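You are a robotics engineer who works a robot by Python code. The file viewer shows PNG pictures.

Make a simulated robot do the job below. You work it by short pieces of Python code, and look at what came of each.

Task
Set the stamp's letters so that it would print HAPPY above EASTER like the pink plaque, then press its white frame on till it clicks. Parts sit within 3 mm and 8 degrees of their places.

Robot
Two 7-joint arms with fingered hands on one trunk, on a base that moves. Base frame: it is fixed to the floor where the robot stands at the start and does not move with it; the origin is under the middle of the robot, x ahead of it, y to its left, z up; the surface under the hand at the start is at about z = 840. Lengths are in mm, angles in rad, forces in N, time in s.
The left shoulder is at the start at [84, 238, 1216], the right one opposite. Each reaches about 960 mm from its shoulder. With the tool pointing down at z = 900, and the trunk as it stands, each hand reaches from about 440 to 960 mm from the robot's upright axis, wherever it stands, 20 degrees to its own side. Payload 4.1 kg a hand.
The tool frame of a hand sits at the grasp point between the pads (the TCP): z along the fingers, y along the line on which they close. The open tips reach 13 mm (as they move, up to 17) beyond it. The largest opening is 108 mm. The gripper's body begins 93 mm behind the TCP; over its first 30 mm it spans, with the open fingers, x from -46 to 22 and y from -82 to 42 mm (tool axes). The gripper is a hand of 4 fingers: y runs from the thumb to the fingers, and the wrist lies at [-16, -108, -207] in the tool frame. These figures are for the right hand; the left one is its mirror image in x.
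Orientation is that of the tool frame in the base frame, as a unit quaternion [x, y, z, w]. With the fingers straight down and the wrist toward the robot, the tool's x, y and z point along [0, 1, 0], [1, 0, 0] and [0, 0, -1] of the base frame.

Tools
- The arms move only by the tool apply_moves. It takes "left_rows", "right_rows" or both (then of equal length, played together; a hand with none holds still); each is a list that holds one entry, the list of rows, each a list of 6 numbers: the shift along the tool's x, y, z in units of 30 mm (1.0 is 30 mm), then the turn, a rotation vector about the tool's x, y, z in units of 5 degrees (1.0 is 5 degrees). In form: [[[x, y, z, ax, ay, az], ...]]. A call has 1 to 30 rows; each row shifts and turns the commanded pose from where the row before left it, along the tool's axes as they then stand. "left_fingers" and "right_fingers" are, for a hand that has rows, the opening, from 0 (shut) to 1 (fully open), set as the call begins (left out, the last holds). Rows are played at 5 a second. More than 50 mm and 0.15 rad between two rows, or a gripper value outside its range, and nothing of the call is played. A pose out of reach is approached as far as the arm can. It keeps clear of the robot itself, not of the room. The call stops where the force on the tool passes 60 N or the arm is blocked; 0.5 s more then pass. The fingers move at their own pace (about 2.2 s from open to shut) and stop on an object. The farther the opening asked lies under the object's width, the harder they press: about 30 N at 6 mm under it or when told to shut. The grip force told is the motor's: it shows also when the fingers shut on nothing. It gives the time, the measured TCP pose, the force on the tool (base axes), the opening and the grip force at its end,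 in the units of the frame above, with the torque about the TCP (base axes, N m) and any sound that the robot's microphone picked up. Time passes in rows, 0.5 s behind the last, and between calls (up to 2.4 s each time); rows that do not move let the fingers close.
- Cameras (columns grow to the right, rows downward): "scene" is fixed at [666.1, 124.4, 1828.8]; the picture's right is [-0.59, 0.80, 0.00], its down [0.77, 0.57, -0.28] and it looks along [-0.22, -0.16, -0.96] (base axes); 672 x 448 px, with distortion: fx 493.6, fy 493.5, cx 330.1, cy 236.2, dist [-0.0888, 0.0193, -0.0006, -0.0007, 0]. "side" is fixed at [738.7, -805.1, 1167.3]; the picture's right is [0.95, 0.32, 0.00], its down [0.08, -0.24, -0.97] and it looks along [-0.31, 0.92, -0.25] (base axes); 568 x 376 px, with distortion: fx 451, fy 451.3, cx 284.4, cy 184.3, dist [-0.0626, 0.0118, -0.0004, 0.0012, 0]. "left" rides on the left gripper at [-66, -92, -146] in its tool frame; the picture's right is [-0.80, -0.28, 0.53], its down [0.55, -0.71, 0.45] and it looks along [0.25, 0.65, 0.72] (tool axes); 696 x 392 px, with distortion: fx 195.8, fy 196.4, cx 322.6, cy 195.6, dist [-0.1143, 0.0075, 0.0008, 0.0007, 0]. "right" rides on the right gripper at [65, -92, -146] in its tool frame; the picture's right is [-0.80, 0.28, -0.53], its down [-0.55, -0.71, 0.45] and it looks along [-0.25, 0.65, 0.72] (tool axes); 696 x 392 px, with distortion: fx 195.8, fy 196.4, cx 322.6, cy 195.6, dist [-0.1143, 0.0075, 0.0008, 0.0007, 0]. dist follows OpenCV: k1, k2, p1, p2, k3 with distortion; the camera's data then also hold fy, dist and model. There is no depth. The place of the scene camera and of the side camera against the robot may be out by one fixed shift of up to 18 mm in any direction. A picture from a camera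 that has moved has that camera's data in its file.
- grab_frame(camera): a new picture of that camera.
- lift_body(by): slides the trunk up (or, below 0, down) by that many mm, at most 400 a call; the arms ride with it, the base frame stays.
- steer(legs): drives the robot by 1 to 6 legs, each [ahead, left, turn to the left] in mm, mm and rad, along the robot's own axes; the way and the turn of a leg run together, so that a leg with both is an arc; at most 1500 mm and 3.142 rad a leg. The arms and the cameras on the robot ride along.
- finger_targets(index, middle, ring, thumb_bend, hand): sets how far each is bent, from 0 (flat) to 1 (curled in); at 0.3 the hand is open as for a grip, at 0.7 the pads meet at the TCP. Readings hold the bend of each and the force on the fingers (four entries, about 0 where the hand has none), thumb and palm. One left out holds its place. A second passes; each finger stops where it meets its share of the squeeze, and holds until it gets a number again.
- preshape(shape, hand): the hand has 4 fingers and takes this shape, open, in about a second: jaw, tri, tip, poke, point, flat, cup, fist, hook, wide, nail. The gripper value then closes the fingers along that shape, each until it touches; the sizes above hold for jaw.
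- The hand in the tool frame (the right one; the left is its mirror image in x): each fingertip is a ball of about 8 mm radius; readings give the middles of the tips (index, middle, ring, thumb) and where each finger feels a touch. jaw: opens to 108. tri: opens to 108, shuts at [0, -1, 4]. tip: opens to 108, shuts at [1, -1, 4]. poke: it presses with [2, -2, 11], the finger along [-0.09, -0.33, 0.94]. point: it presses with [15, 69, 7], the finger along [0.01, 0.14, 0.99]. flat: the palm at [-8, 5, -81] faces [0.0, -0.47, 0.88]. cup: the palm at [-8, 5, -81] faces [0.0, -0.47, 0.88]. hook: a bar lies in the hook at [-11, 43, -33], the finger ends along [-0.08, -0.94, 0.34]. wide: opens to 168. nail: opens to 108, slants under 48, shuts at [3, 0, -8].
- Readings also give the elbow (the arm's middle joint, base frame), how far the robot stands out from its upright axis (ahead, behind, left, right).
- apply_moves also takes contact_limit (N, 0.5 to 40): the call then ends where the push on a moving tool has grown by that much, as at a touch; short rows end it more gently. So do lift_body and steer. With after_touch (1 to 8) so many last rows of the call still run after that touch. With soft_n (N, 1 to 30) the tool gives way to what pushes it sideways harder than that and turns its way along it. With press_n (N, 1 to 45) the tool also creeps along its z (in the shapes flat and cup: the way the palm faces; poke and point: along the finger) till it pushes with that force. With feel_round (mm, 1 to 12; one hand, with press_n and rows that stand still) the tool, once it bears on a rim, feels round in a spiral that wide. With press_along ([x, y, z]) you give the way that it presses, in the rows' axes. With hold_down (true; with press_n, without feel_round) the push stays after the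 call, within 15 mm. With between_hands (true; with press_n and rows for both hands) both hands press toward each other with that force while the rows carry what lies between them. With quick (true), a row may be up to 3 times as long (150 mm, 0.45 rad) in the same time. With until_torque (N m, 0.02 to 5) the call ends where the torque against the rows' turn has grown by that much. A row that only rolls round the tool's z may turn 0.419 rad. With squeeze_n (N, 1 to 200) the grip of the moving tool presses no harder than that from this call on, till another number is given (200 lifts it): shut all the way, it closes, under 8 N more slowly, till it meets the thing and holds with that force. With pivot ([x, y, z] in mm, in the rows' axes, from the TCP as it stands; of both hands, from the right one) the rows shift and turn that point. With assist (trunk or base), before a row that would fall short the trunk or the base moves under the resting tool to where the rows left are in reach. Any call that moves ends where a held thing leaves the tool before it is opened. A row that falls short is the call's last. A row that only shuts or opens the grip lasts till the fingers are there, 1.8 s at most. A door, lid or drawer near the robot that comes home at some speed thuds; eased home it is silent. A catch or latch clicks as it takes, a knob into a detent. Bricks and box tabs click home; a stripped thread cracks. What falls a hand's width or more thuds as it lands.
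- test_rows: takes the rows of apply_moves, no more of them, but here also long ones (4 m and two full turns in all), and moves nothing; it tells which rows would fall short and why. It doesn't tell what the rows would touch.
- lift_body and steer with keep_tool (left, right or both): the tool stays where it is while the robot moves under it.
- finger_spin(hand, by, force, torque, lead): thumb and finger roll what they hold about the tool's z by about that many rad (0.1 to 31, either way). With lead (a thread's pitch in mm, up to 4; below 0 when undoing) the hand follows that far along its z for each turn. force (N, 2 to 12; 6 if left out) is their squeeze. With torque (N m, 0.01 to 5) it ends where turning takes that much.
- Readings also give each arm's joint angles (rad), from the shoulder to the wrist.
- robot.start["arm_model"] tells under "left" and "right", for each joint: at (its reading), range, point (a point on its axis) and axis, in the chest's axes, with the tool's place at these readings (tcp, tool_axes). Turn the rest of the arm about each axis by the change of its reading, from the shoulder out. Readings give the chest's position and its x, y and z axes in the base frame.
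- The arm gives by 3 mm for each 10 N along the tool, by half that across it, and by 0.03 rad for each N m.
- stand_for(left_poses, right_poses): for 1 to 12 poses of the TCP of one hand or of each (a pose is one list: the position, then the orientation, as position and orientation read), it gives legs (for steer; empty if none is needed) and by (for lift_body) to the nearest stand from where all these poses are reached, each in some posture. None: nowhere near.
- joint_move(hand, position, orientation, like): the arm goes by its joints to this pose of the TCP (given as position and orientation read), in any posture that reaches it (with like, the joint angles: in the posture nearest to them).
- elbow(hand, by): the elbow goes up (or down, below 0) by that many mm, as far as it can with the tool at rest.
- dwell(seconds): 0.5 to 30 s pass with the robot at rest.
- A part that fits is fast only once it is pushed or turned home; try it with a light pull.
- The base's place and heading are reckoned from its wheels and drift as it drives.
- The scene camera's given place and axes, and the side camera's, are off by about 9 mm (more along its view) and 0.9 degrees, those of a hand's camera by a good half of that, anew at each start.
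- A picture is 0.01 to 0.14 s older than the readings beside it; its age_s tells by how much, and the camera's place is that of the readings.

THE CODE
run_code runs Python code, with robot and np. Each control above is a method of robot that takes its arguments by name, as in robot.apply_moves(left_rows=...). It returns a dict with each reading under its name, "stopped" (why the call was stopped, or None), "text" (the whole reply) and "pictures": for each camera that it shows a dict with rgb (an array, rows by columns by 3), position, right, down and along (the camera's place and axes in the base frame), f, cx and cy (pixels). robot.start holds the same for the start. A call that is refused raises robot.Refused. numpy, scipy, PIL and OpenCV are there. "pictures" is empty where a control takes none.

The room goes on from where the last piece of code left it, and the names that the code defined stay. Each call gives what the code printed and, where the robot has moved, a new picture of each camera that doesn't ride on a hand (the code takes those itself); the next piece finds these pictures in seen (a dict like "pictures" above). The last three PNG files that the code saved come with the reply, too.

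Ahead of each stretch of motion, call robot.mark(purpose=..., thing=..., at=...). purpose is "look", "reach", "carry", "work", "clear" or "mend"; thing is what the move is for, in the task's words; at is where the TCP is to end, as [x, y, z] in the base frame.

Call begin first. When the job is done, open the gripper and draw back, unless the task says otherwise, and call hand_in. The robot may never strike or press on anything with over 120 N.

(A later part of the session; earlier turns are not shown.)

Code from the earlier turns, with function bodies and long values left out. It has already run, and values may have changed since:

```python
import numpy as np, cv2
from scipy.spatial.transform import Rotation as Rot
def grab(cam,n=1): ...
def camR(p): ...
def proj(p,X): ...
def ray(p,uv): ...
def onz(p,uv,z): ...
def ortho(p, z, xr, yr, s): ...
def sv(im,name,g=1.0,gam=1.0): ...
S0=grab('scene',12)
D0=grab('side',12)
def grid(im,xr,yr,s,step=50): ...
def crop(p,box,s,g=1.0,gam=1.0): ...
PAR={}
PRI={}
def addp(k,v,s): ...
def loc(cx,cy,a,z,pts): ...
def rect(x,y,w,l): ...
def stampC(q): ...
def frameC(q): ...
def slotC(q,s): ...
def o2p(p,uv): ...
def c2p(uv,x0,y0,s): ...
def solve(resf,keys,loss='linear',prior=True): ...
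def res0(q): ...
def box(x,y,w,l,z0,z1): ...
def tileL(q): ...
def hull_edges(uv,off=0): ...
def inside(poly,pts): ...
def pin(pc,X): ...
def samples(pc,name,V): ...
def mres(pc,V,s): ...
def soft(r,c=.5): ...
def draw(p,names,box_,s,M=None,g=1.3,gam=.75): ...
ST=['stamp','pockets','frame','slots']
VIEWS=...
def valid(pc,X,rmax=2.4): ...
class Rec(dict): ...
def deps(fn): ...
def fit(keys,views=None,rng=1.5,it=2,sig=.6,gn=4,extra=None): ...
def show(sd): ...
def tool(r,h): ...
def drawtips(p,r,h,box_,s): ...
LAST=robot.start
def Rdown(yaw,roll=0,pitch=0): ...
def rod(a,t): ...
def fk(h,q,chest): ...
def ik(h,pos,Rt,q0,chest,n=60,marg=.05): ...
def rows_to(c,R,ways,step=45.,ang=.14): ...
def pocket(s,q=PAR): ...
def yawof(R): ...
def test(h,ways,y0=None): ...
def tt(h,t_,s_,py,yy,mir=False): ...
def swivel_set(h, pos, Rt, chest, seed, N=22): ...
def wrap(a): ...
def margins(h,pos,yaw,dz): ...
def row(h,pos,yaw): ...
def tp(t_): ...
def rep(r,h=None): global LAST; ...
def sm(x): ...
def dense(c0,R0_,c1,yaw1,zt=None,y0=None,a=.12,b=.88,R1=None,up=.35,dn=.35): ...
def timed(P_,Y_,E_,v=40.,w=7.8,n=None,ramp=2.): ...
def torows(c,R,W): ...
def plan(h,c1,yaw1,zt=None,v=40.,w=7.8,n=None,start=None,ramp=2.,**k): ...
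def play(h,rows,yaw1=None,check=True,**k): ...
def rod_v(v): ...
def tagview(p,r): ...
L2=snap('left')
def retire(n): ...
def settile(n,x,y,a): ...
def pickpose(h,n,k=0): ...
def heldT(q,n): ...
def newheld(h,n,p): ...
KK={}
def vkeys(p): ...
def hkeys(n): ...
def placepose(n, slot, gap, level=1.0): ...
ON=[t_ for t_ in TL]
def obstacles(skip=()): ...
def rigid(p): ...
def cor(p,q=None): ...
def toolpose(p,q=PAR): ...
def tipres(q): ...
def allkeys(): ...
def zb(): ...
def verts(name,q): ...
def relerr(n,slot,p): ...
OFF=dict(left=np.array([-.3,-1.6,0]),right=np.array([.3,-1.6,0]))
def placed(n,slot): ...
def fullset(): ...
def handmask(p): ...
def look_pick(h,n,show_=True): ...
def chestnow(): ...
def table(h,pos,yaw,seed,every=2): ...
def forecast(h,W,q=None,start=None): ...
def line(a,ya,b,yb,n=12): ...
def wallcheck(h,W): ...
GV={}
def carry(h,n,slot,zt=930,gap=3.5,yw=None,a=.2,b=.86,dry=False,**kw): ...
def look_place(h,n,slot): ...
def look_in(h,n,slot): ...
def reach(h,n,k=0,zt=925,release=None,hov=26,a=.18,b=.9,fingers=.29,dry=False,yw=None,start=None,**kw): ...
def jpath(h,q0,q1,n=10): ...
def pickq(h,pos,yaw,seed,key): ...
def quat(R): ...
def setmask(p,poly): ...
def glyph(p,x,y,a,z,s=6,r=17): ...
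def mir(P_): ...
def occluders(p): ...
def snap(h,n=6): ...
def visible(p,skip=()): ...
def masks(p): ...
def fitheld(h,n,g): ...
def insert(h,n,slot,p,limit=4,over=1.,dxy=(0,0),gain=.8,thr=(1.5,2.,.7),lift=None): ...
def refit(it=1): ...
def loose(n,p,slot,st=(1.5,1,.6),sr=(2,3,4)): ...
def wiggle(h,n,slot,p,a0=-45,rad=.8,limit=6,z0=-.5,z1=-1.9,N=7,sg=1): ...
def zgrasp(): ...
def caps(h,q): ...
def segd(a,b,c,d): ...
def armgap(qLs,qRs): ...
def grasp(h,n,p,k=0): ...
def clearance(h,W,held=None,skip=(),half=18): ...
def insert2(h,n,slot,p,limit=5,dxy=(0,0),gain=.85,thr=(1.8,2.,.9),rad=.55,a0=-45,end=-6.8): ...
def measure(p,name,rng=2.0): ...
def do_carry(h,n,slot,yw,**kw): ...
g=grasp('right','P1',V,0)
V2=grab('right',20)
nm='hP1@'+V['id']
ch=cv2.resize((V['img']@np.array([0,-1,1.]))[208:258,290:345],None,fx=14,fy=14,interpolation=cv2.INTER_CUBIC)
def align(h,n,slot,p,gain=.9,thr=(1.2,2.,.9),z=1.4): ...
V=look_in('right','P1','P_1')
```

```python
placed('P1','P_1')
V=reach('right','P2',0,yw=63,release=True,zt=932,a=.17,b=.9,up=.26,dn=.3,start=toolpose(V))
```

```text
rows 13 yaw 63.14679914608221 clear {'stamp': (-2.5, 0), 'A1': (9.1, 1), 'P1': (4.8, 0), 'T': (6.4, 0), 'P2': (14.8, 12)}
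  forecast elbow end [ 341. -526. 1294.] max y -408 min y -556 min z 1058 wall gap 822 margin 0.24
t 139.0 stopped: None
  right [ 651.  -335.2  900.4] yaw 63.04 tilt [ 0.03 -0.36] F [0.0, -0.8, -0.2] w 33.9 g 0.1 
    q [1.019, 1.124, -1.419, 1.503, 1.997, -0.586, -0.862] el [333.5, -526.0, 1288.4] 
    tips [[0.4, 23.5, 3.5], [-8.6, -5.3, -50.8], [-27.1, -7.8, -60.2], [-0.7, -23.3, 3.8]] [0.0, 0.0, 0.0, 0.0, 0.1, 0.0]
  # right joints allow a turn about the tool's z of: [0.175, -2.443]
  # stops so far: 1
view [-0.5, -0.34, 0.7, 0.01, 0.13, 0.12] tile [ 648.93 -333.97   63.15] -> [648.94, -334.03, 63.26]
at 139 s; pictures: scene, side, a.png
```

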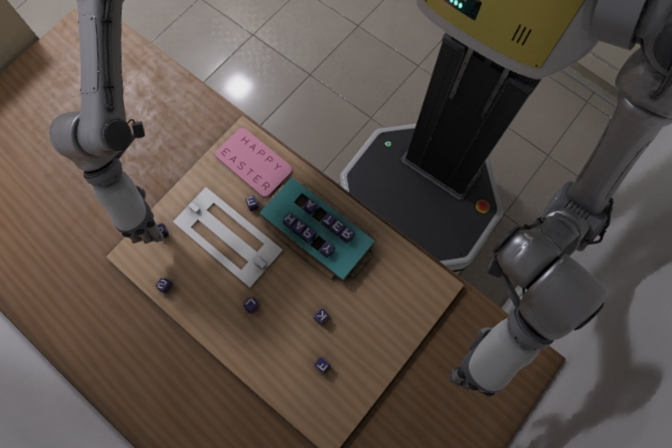

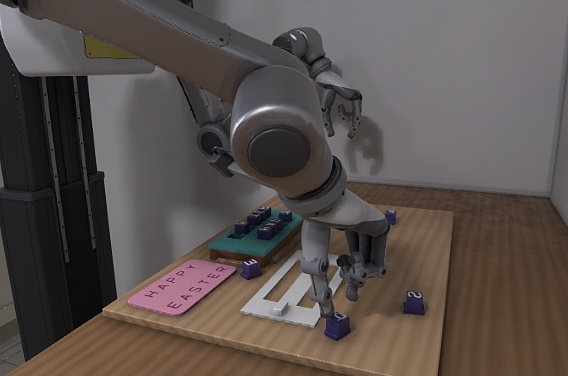

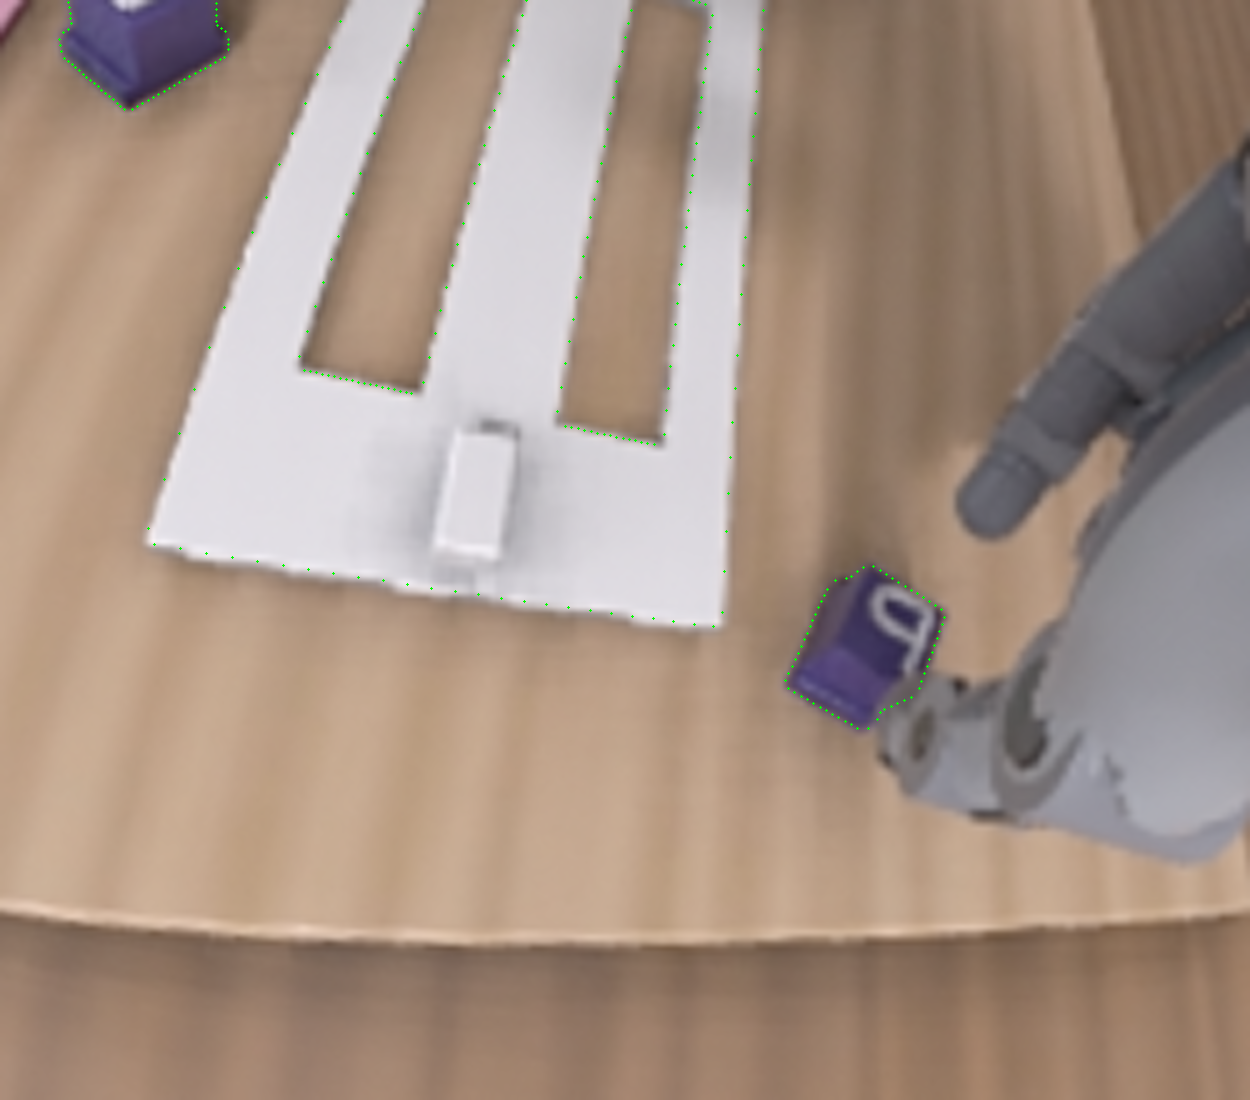

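```python
def carry2(h,n,slot,yw,zt=936,gap=3.5,a=.14,up=.28,lev=.6):
    c1,R1=placepose(n,slot,gap,level=lev); y_=yawof(R1); yw=y_+360*round((yw-y_)/360)
    st=toolpose(GV[n]); _,W=plan(h,c1+[0,0,19],yw,zt=zt,a=a,b=.98,up=up,dn=.3,start=st,R1=R1)
    W+=[(c1+[0,0,z],R1) for z in(12,4,0)]
    cl=clearance(h,W,True,[n],10); e,qR=forecast(h,W); ag=armgap([LAST['left_joint angles']]*len(qR),qR); print(len(W),cl,ag); wallcheck(h,W)
    assert all(v[0]>2.5 for v in cl.values()) and ag[0]>25
    robot.mark(purpose='carry',thing='letter '+n[0],at=(c1-[0,0,gap+6]).tolist())
    play(h,torows(*st,W),yw); ON.remove(n)
    return look_place(h,n,slot)
g=grasp('right','P2',V,0)
V=carry2('right','P2','P_2',-3)
```

```text
t 140.6 stopped: None
  right [ 649.1 -332.5  873.2] yaw 63.04 tilt [ 0.06 -0.25] F [-0.4, -0.3, 0.6] w 33.9 g 0.1 
    q [0.981, 1.08, -1.407, 1.459, 1.986, -0.572, -0.888] el [334.7, -519.3, 1270.3] 
    tips [[0.4, 23.5, 3.5], [-8.6, -5.3, -50.8], [-27.1, -7.8, -60.2], [-0.7, -23.3, 3.8]] [0.1, 0.0, 0.0, 0.1, 0.0, 0.0]
  # right joints allow a turn about the tool's z of: [0.175, -2.269]
  # stops so far: 1
t 141.9 stopped: None
  right [ 649.2 -332.8  873.2] yaw 63.04 tilt [ 0.06 -0.25] F [-0.1, -0.5, 0.1] w 18.5 g 14.5 
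    q [0.979, 1.08, -1.407, 1.457, 1.988, -0.574, -0.888] el [332.2, -518.9, 1269.0] 
    tips [[1.1, 13.1, 4.0], [-9.4, -4.1, -52.6], [-26.9, -7.8, -61.4], [0.1, -15.9, 2.9]] [8.8, 0.1, 0.0, 0.1, 8.9, 0.0]
  # right_touch: [[0.7, 9.6, 4.9], -, -, [0.3, -10.1, 2.5]]
  # right joints allow a turn about the tool's z of: [0.175, -2.269]
  # stops so far: 1
prior [-0.43, -0.53, 16.68, -0.09, 0.06, -0.08] y from tips -0.6
hP2_t0 -0.23 ± 0.21 | hP2_t1 1.43 ± 0.42 | hP2_t2 16.53 ± 0.38 | hP2_r0 -0.35 ± 1.76 | hP2_r1 0.36 ± 0.91 | hP2_r2 -1.25 ± 0.98 | 
n 40 rms 0.19
15 {'A1': (13.2, 10), 'P1': (3.9, 14), 'Y': (3.9, 14), 'stamp': (3.4, 14), 'E1': (12.2, 14), 'T': (12.3, 14)} (167, 11, 'cam', 'cam')
  forecast elbow end [ 331. -400. 1089.] max y -400 min y -550 min z 1089 wall gap 811 margin 0.27
t 146.2 stopped: None
  right [482.2 -56.3 903.2] yaw -4.05 tilt [ 0.31 -0.34] F [-0.4, 0.3, 0.0] w 16.6 g 14.1 
    q [0.672, 0.585, -1.405, 2.152, 0.091, -1.682, 1.67] el [322.9, -398.4, 1090.6] 
    tips [[1.1, 13.1, 4.0], [-9.3, -2.5, -63.3], [-26.1, -3.6, -70.7], [0.1, -15.9, 2.9]] [11.9, 0.0, 0.0, 0.1, 11.8, 0.1]
  # right_touch: [[1.0, 9.8, 4.3], -, -, [0.0, -9.9, 2.6]]
  # right joints allow a turn about the tool's z of: [0.349, -1.92]
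  # stops so far: 1
view [-1.06, -0.14, -0.29, -0.05, -0.24, 0.0] [np.float64(0.09), np.float64(0.1), np.float64(0.18), np.float64(0.07), np.float64(0.1), np.float64(0.05)]
hP2_t0 -0.44 ± 0.44 | hP2_t1 1.36 ± 0.4 | hP2_t2 16.53 ± 0.32 | hP2_r0 -0.43 ± 1.31 | hP2_r1 1.33 ± 1.46 | hP2_r2 -0.96 ± 1.29 | 
rel (array([-0.35,  0.88,  3.1 ]), array([ 0.91, -0.4 , -0.25]))
at 146 s; pictures: scene, side, b.png, a.png
```

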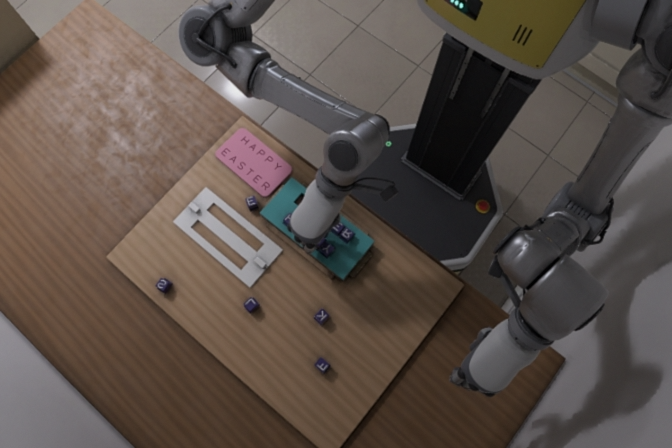

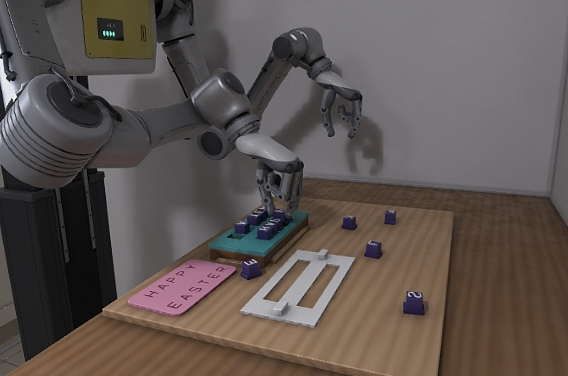

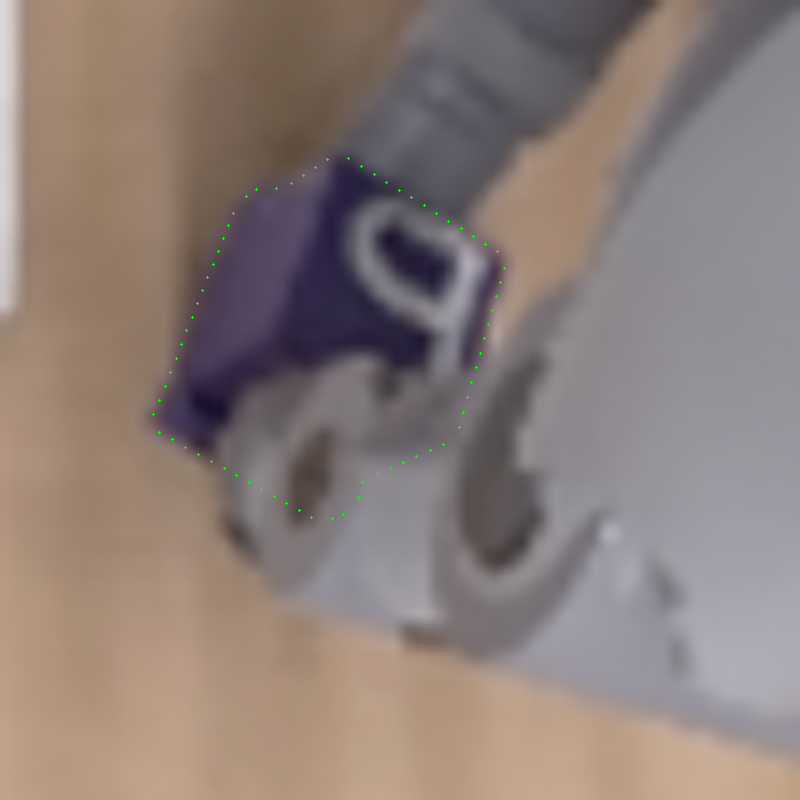

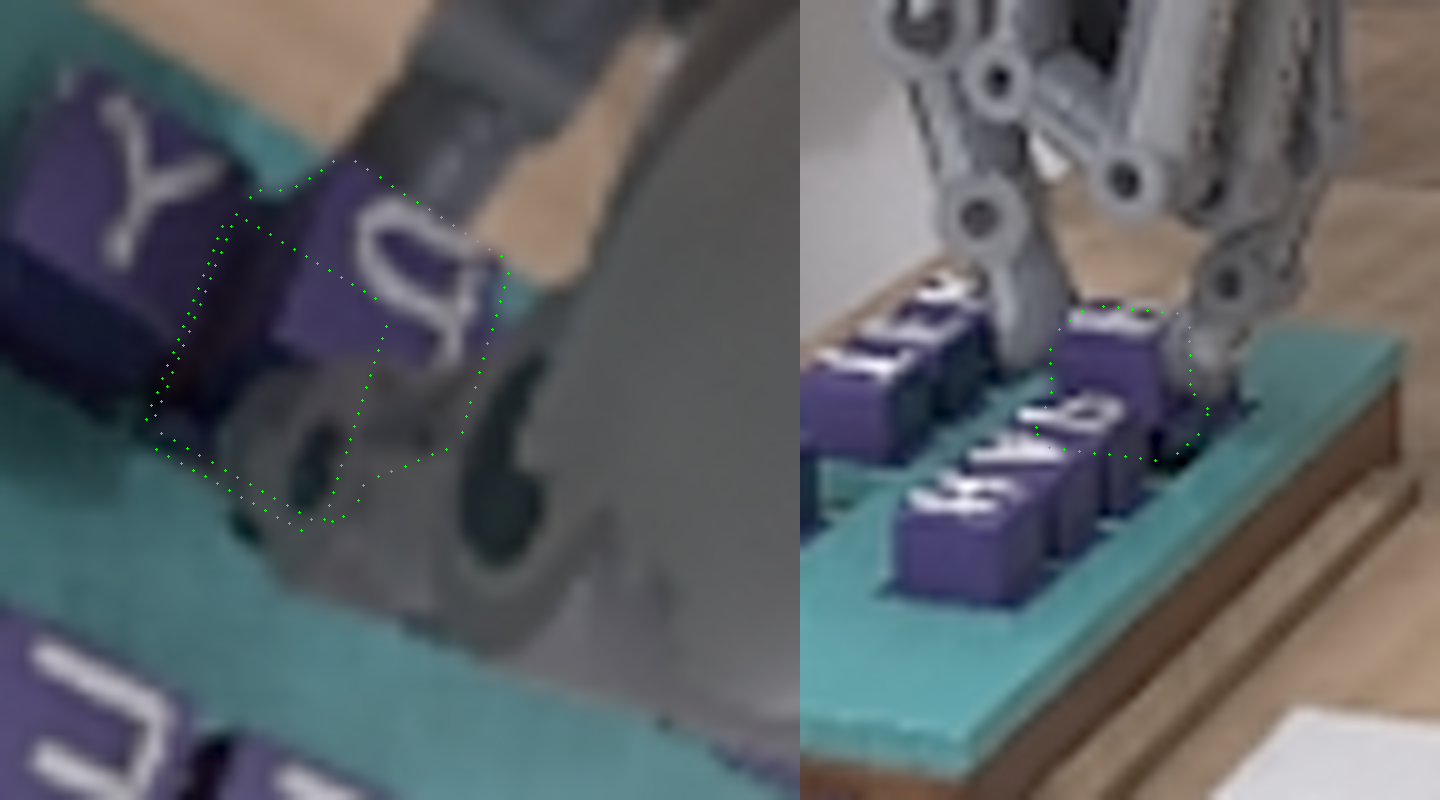

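```python
r=insert2('right','P2','P_2',V,end=-6.5); V=look_in('right','P2','P_2')
```

```text
t 148.9 stopped: None
  right [481.2 -55.5 892.7] yaw -3.97 tilt [ 0.31 -0.34] F [1.8, -0.5, 1.1] w 16.6 g 14.1 
    q [0.658, 0.583, -1.412, 2.129, 0.073, -1.66, 1.67] el [316.1, -396.1, 1085.4] 
    tips [[0.9, 14.5, 3.4], [-9.3, -2.5, -63.3], [-26.1, -3.6, -70.7], [0.1, -15.9, 2.9]] [13.1, 0.0, 0.1, 0.1, 11.2, 0.0]
  # right_touch: [[0.8, 10.3, 3.3], -, -, [0.0, -10.3, 2.6]]
  # right joints allow a turn about the tool's z of: [0.524, -1.92]
  # stops so far: 1
rel (array([ 0.25,  0.21, -7.09]), array([ 0.86, -0.38, -0.25]))
at 149 s; pictures: scene, side, a.png
```

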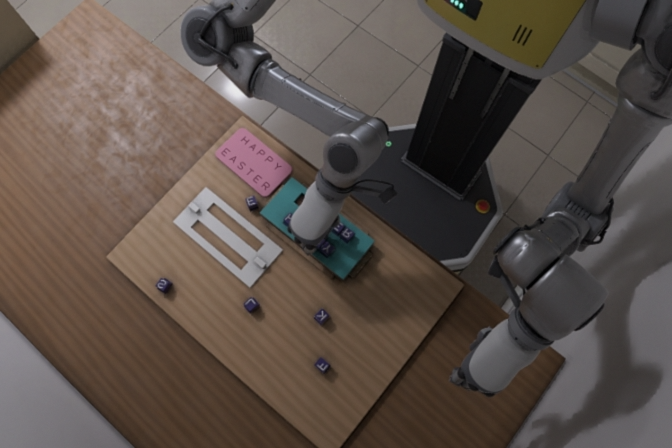

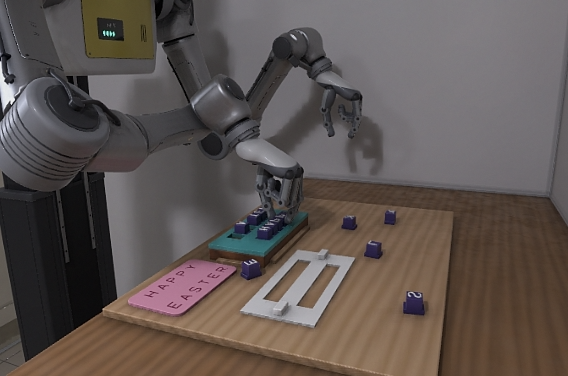

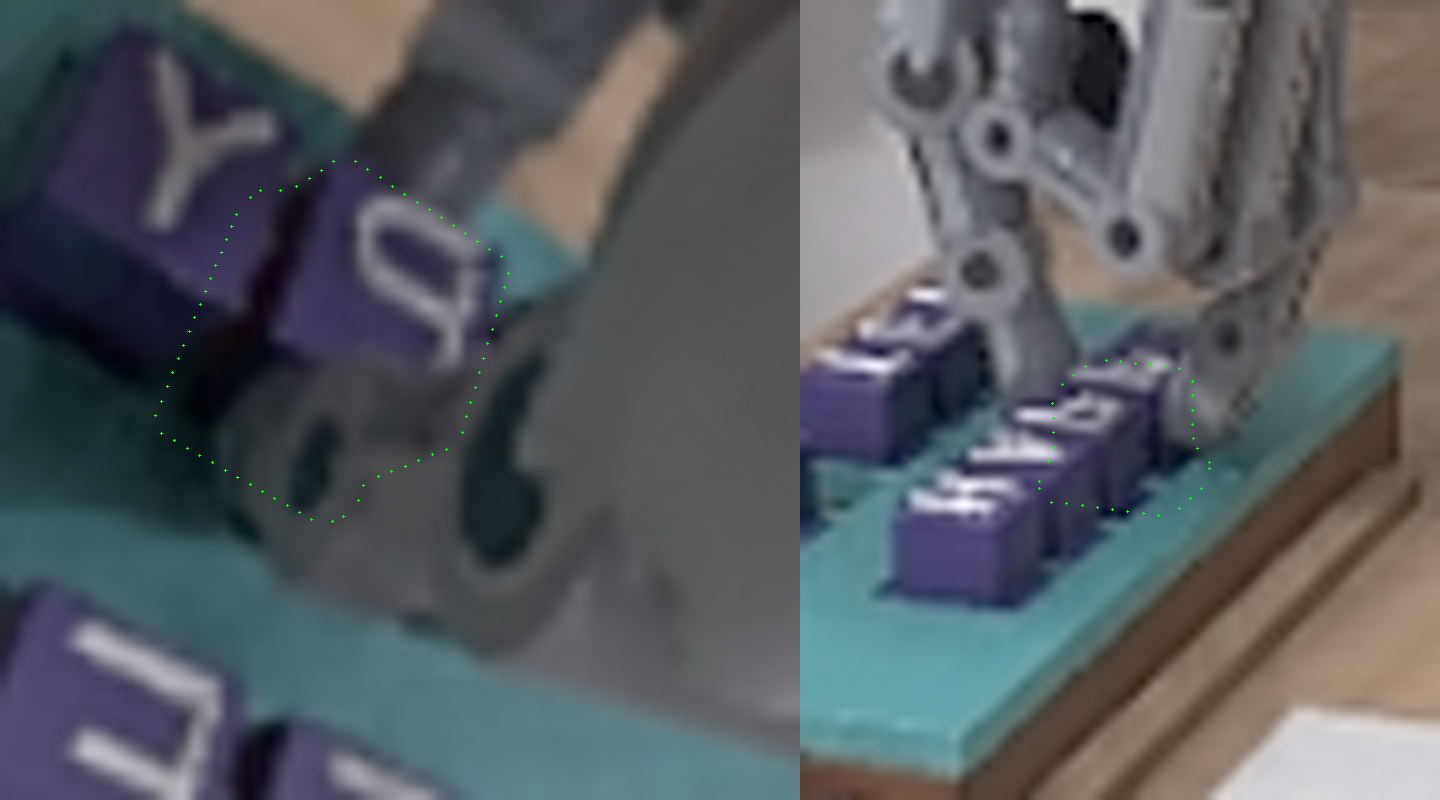

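```python
placed('P2','P_2')
V=reach('right','S',0,yw=5,release=True,zt=932,a=.15,b=.9,up=.24,dn=.3,start=toolpose(V))
def stampshift():
    s=grab('scene',8); d=grab('side',8); keep={k:PAR[k] for k in('sx','sy','sa')}; out=[]
    for vs in([(S0,['stamp']),(D0,['stamp'])],[(s,['stamp']),(d,['stamp'])]):
        M,sd=fit(['sx','sy','sa'],vs,rng=2,it=3,extra=[]); out.append(np.array([PAR[k] for k in keep])); PAR.update(keep)
    print('stamp start',out[0].round(2),'now',out[1].round(2),'shift',(out[1]-out[0]).round(2)); return out[1]-out[0],s,d
_=stampshift()
```

```text
rows 12 yaw 5.302145887536163 clear {'stamp': (-1.6, 0), 'Y': (10.7, 0), 'P1': (11.6, 1), 'P2': (5.4, 1), 'E1': (5.4, 0), 'T': (5.8, 0), 'S': (14.8, 11)}
  forecast elbow end [ 353. -472. 1186.] max y -398 min y -483 min z 1081 wall gap 809 margin 0.26
t 153.0 stopped: None
  right [ 731.7 -254.2  896.7] yaw 5.11 tilt [0.38 0.58] F [0.5, 0.6, -0.1] w 32.8 g 0.1 
    q [0.852, 0.853, -1.227, 1.532, 0.583, -0.838, 1.08] el [351.8, -469.6, 1188.5] 
    tips [[1.7, 24.3, 3.8], [-9.6, -4.2, -51.6], [-26.4, -6.8, -59.8], [-1.2, -24.3, 3.1]] [0.0, 0.0, 0.0, 0.0, 0.0, 0.0]
  # right joints allow a turn about the tool's z of: [2.094, -0.524]
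  # stops so far: 1
view [0.06, -0.21, 0.63, -0.03, 0.01, 0.05] tile [ 730.66 -253.23    5.3 ] -> [730.65, -253.17, 5.19]
stamp start [456.3  -80.15  -2.81] now [456.3  -80.32  -2.43] shift [-0.   -0.17  0.38]
at 153 s; pictures: scene, side, a.png
```

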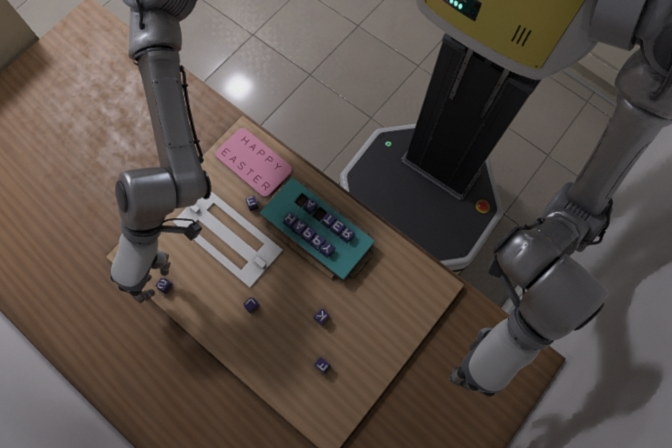

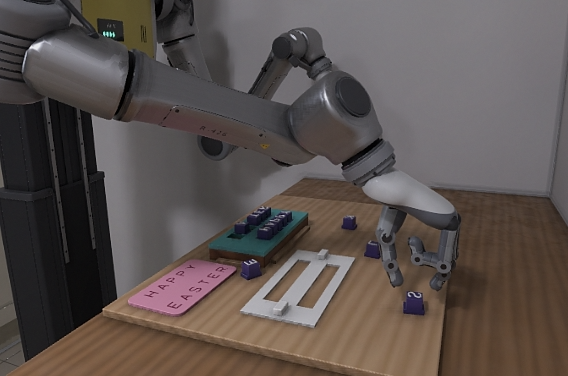

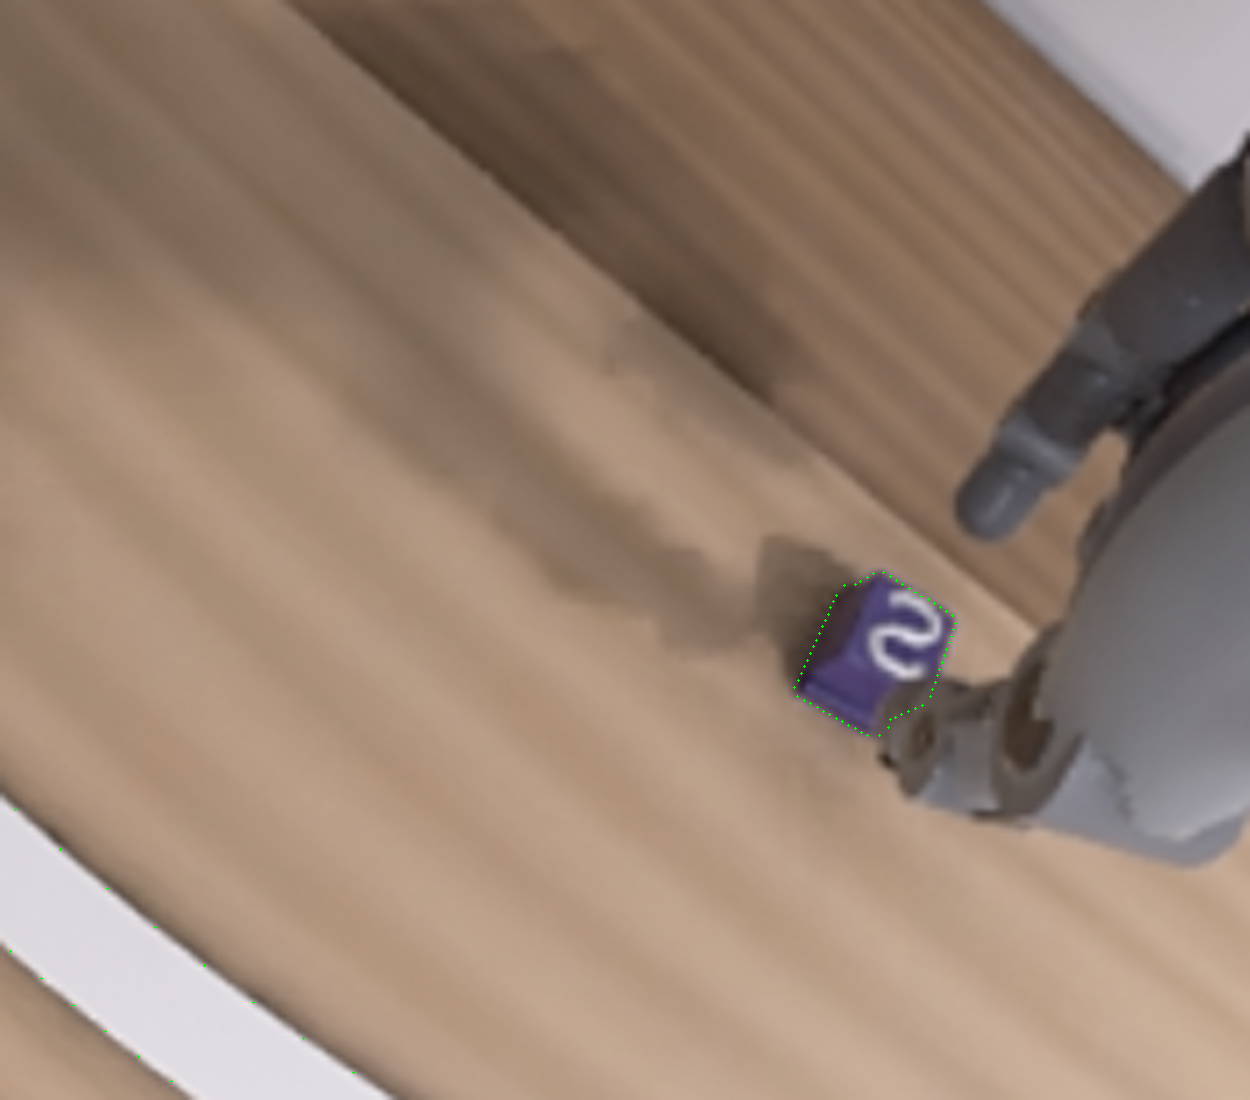

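```python
PAR['sa']+=.38; PAR['sy']-=.17
V2=grab('right',16); V['img']=V2['img']
a=glyph(V,PAR['S_x'],PAR['S_y'],PAR['S_a'],zb()+22.8,s=14,r=14)
Rp=[v[0] for v in VIEWS if 'A2' in v[1] and v[0]['name']=='right'][-1]
u=onz(cor(Rp),c2p([(235,470)],230,110,5),zb()+3)[0]; print(u)
b=glyph(Rp,u[0],u[1],177,zb()+3,s=14,r=14)[:,::-1]
hh=glyph(L2,PAR['H_x'],PAR['H_y'],PAR['H_a'],zb()+22.8,s=14,r=14)
sv(np.vstack([np.hstack([a,a[::-1,::-1],b,b[::-1,::-1]]),np.hstack([hh,hh[::-1,::-1],hh*0,hh*0])]),'a.png',1.2,.8)
```

```text
[ 438.59132592 -293.34705576  861.51771306]
at 153 s; pictures: a.png
```

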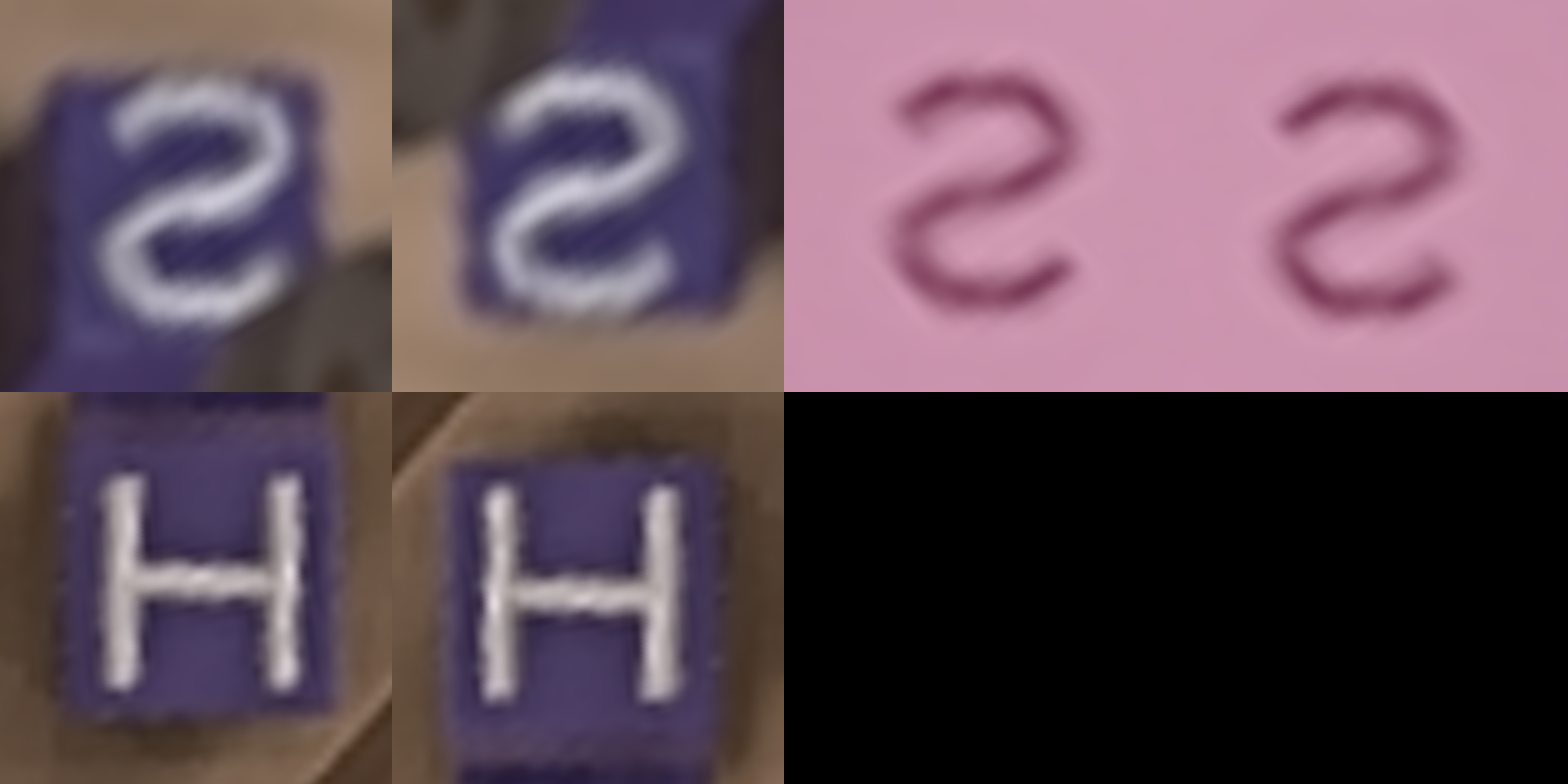

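```python
g=grasp('right','S',V,0)
V=carry2('right','S','S',-3,a=.12,up=.3)
```

```text
t 154.2 stopped: None
  right [ 731.3 -255.   873.4] yaw 5.11 tilt [0.08 0.08] F [-0.4, 0.2, 0.0] w 32.8 g 0.1 
    q [0.824, 0.819, -1.229, 1.478, 0.543, -0.808, 1.082] el [347.5, -459.3, 1174.6] 
    tips [[1.7, 24.3, 3.8], [-9.6, -4.2, -51.6], [-26.4, -6.8, -59.8], [-1.2, -24.3, 3.1]] [0.0, 0.0, 0.1, 0.0, 0.0, 0.1]
  # right joints allow a turn about the tool's z of: [1.92, -0.524]
  # stops so far: 1
t 155.7 stopped: None
  right [ 731.1 -255.2  873.2] yaw 5.11 tilt [0.08 0.08] F [0.0, -0.6, 0.5] w 13.9 g 14.3 
    q [0.824, 0.819, -1.229, 1.478, 0.541, -0.808, 1.084] el [346.0, -462.7, 1175.7] 
    tips [[1.2, 14.2, 4.7], [-9.0, -4.6, -57.5], [-26.0, -7.3, -64.5], [-0.6, -15.6, 3.2]] [13.6, 0.0, 0.1, 0.1, 13.6, 0.0]
  # right_touch: [[0.7, 10.5, 3.9], -, -, [0.3, -10.3, 3.5]]
  # right joints allow a turn about the tool's z of: [1.92, -0.524]
  # stops so far: 1
prior [0.85, 0.12, 16.23, -0.16, -0.13, -0.04] y from tips 0.1
hS_t0 1.01 ± 0.21 | hS_t1 0.2 ± 0.42 | hS_t2 16.27 ± 0.38 | hS_r0 1.17 ± 1.88 | hS_r1 -0.49 ± 0.92 | hS_r2 -1.66 ± 1.01 | 
n 41 rms 0.29
15 {'H': (13.2, 10), 'A1': (12.4, 10), 'A2': (3.9, 14), 'P1': (12.8, 10), 'T': (3.9, 14), 'stamp': (3.4, 14)} (214, 11, 'cam', 'cam')
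  forecast elbow end [ 288. -436. 1075.] max y -435 min y -496 min z 1075 wall gap 848 margin 0.16
t 159.0 stopped: None
  right [431.  -93.2 901.7] yaw -4.05 tilt [-1.13  0.2 ] F [0.1, -0.3, 0.3] w 13.9 g 14.0 
    q [0.55, 0.674, -1.442, 2.285, -0.061, -1.705, 1.674] el [273.8, -435.2, 1078.7] 
    tips [[1.2, 14.2, 4.7], [-9.5, -1.7, -63.9], [-26.2, -4.9, -70.7], [-0.6, -15.6, 3.2]] [13.5, 0.1, 0.1, 0.0, 13.6, 0.0]
  # right_touch: [[0.5, 10.0, 4.5], -, -, [-0.1, -9.5, 3.4]]
  # right joints allow a turn about the tool's z of: [0.873, -2.094]
  # stops so far: 1
view [0.36, -0.2, 0.23, -0.02, -0.12, 0.08] [np.float64(0.14), np.float64(0.17), np.float64(0.23), np.float64(0.11), np.float64(0.1), np.float64(0.07)]
hS_t0 0.56 ± 0.37 | hS_t1 0.03 ± 0.33 | hS_t2 16.23 ± 0.33 | hS_r0 1.17 ± 1.28 | hS_r1 0.7 ± 1.44 | hS_r2 -1.74 ± 1.19 | 
rel (array([-0.84, -1.46,  1.36]), array([ 0.84, -0.12,  0.22]))
at 159 s; pictures: scene, side, b.png, a.png
```

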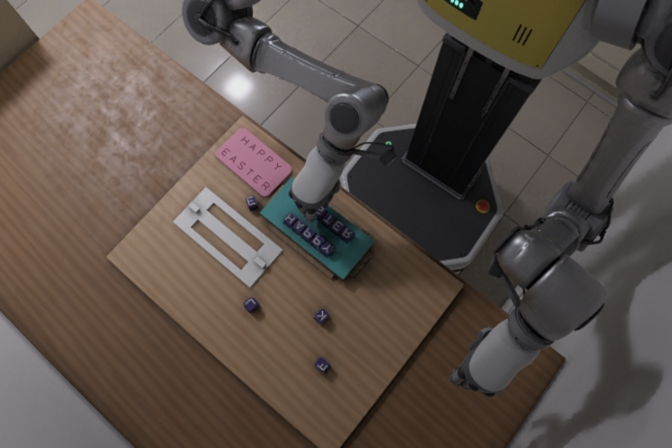

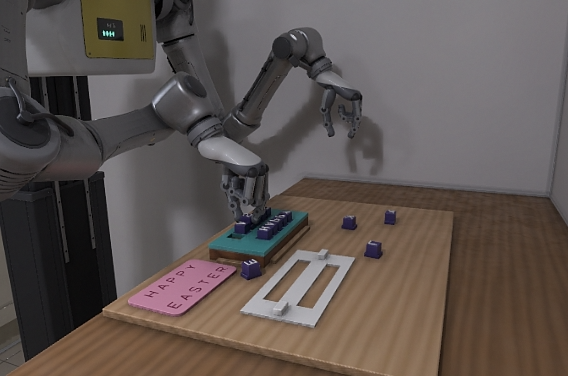

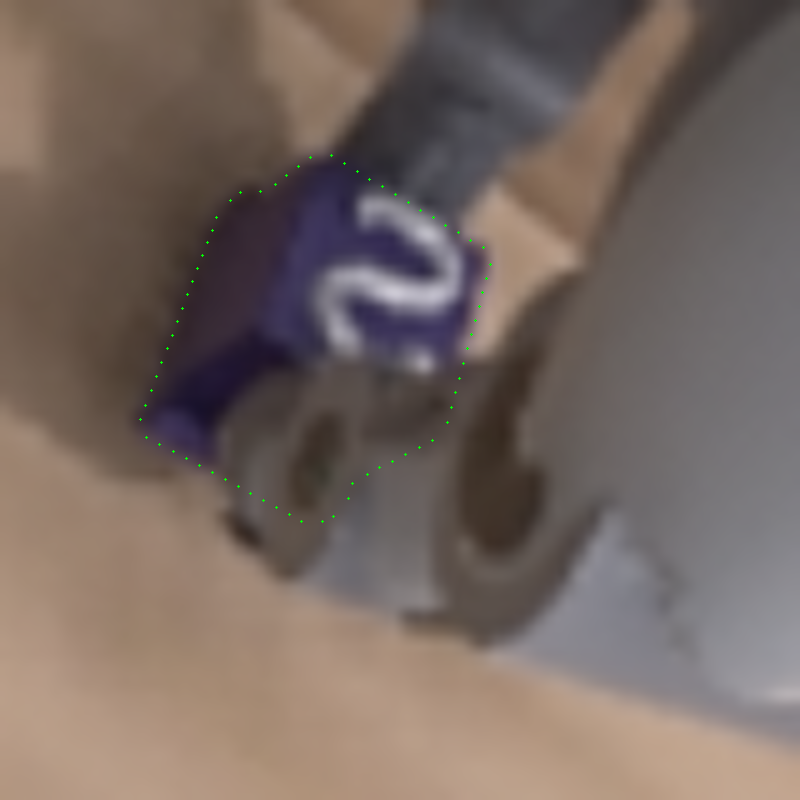

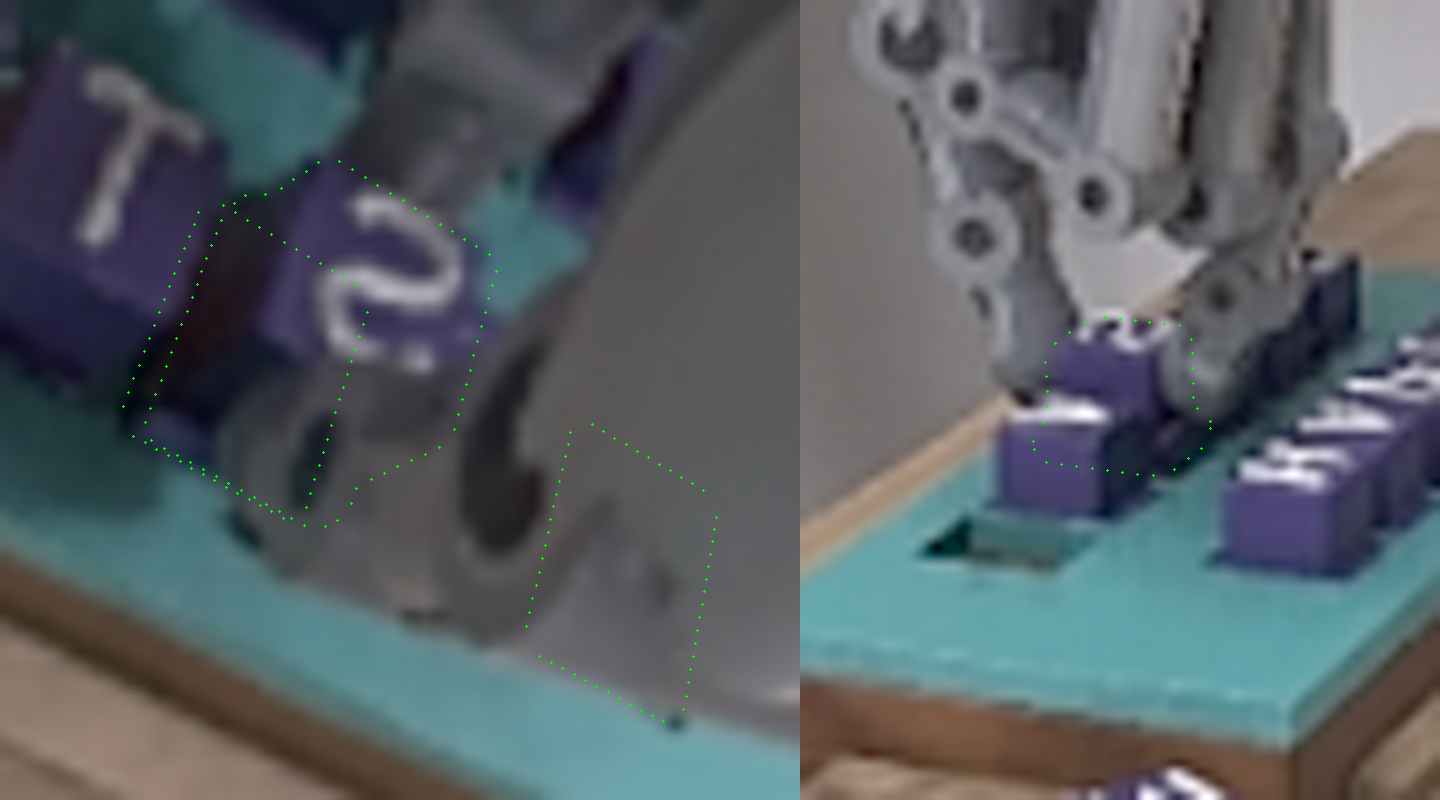

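```python
def trust_grasp(n,w=.25):
    for k in hkeys('h'+n): PAR[k]=PRI[k]+w*(PAR[k]-PRI[k])
trust_grasp('S'); print(relerr('S','S',V))
r=insert2('right','S','S',V,end=-6.5); V=look_in('right','S','S')
```

```text
(array([-0.68, -1.13,  1.33]), array([-0.06, -0.11,  0.15]))
t 161.5 stopped: None
  right [432.6 -91.5 892.9] yaw -4.05 tilt [-1.13  0.2 ] F [-1.5, -1.8, 2.0] w 13.9 g 14.0 
    q [0.543, 0.667, -1.445, 2.262, -0.07, -1.688, 1.676] el [274.8, -437.3, 1077.0] 
    tips [[1.2, 14.2, 4.7], [-9.5, -1.7, -63.9], [-26.2, -4.9, -70.7], [-0.6, -15.6, 3.2]] [13.5, 0.1, 0.1, 0.0, 14.1, 0.0]
  # right_touch: [[1.2, 9.7, 4.6], -, -, [-0.2, -10.0, 3.2]]
  # right joints allow a turn about the tool's z of: [0.873, -2.094]
  # stops so far: 1
rel (array([ 0.42,  0.23, -6.54]), array([-0.1 , -0.11,  0.08]))
at 162 s; pictures: scene, side, a.png
```

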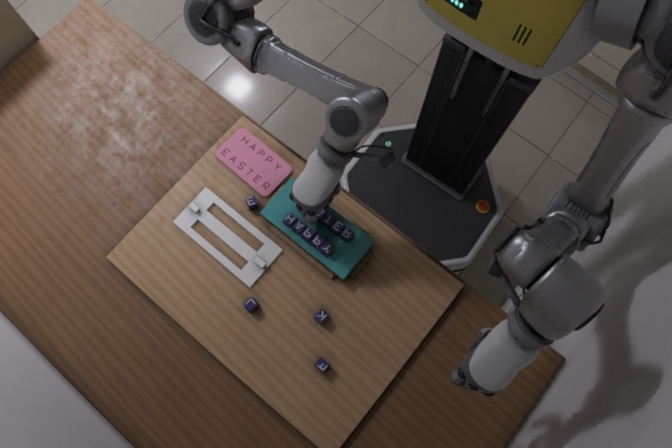

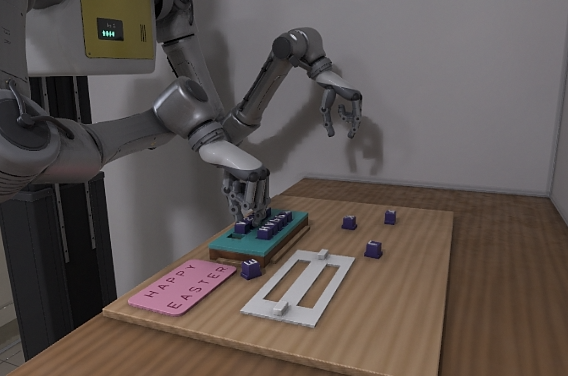

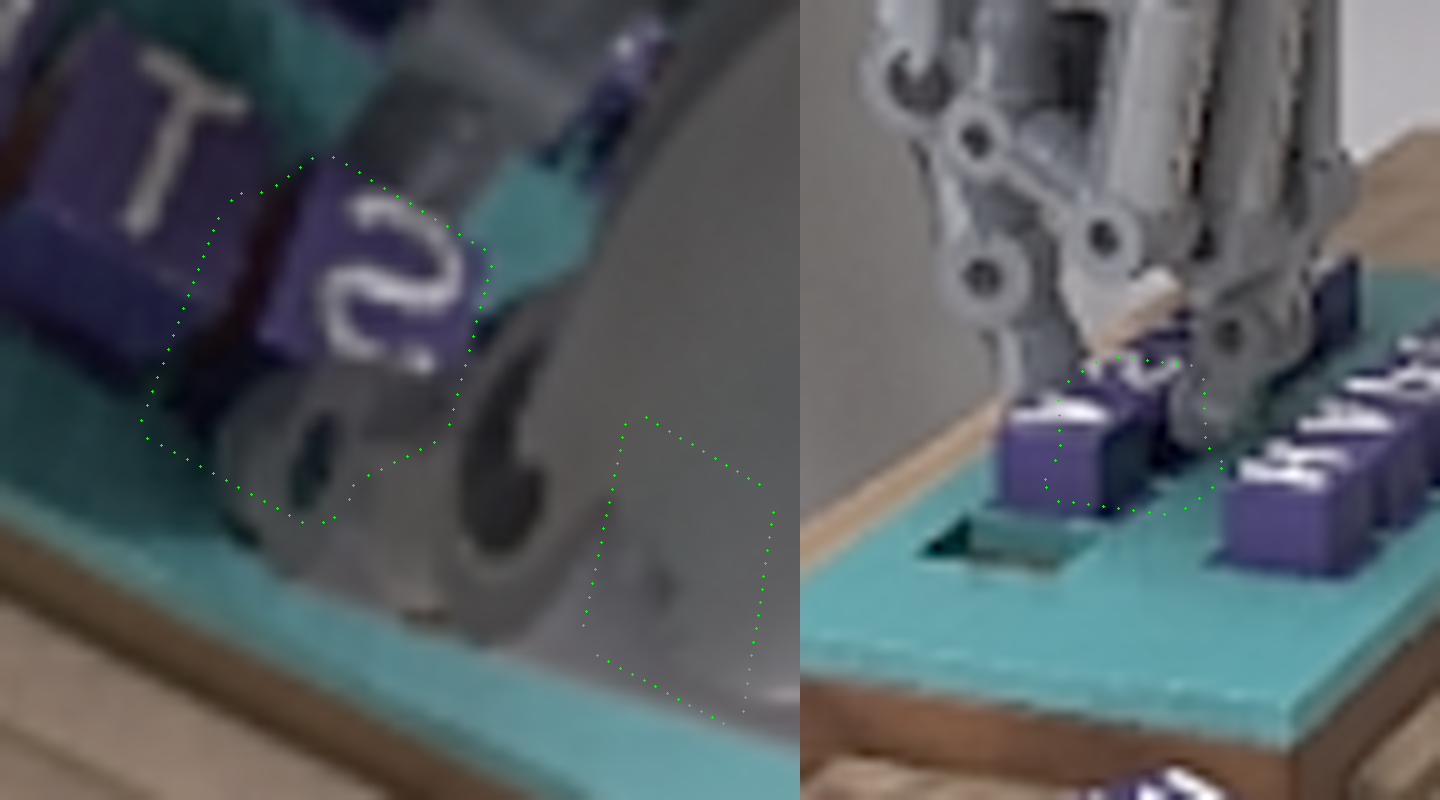

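```python
placed('S','S')
OFF['right']=np.array([3.0,0.,0])
c1,yw=pickpose('right','E2',0); cn=stampC(PAR)[1]; print(cn, (Rdown(yw).T@(cn-c1)).round(1))
V=reach('right','E2',0,yw=58,release=True,zt=932,a=.22,b=.85,up=.3,dn=.3,start=toolpose(V),fingers=.25,hov=27)
```

```text
[ 501.7188548  -189.92206646  884.68160497] [ 11.3  31.9 -10.4]
rows 12 yaw 57.62299147256259 clear {'stamp': (-1.8, 0), 'A2': (11.1, 0), 'T': (11.4, 0), 'A1': (5.9, 0), 'P1': (6.1, 0), 'S': (5.8, 0)}
  forecast elbow end [ 283. -564. 1282.] max y -434 min y -570 min z 1071 wall gap 848 margin 0.12
t 166.1 stopped: None
  right [ 494.2 -221.3  898.5] yaw 57.59 tilt [0.28 0.16] F [-1.3, -0.8, -0.4] w 25.8 g 0.0 
    q [0.908, 1.246, -1.665, 2.122, 0.557, -0.386, 0.602] el [282.8, -562.1, 1283.3] 
    tips [[-0.1, 22.2, 6.1], [-9.1, -4.1, -51.0], [-26.9, -8.1, -60.0], [-1.0, -21.8, 3.0]] [0.0, 0.2, 0.0, 0.1, 0.0, 0.0]
  # right joints allow a turn about the tool's z of: [1.92, -0.524]
  # stops so far: 1
view [0.3, -0.39, 0.28, 0.04, -0.02, 0.08] tile [ 491.62 -221.29   57.62] -> [491.62, -221.18, 57.61]
at 166 s; pictures: scene, side, a.png
```

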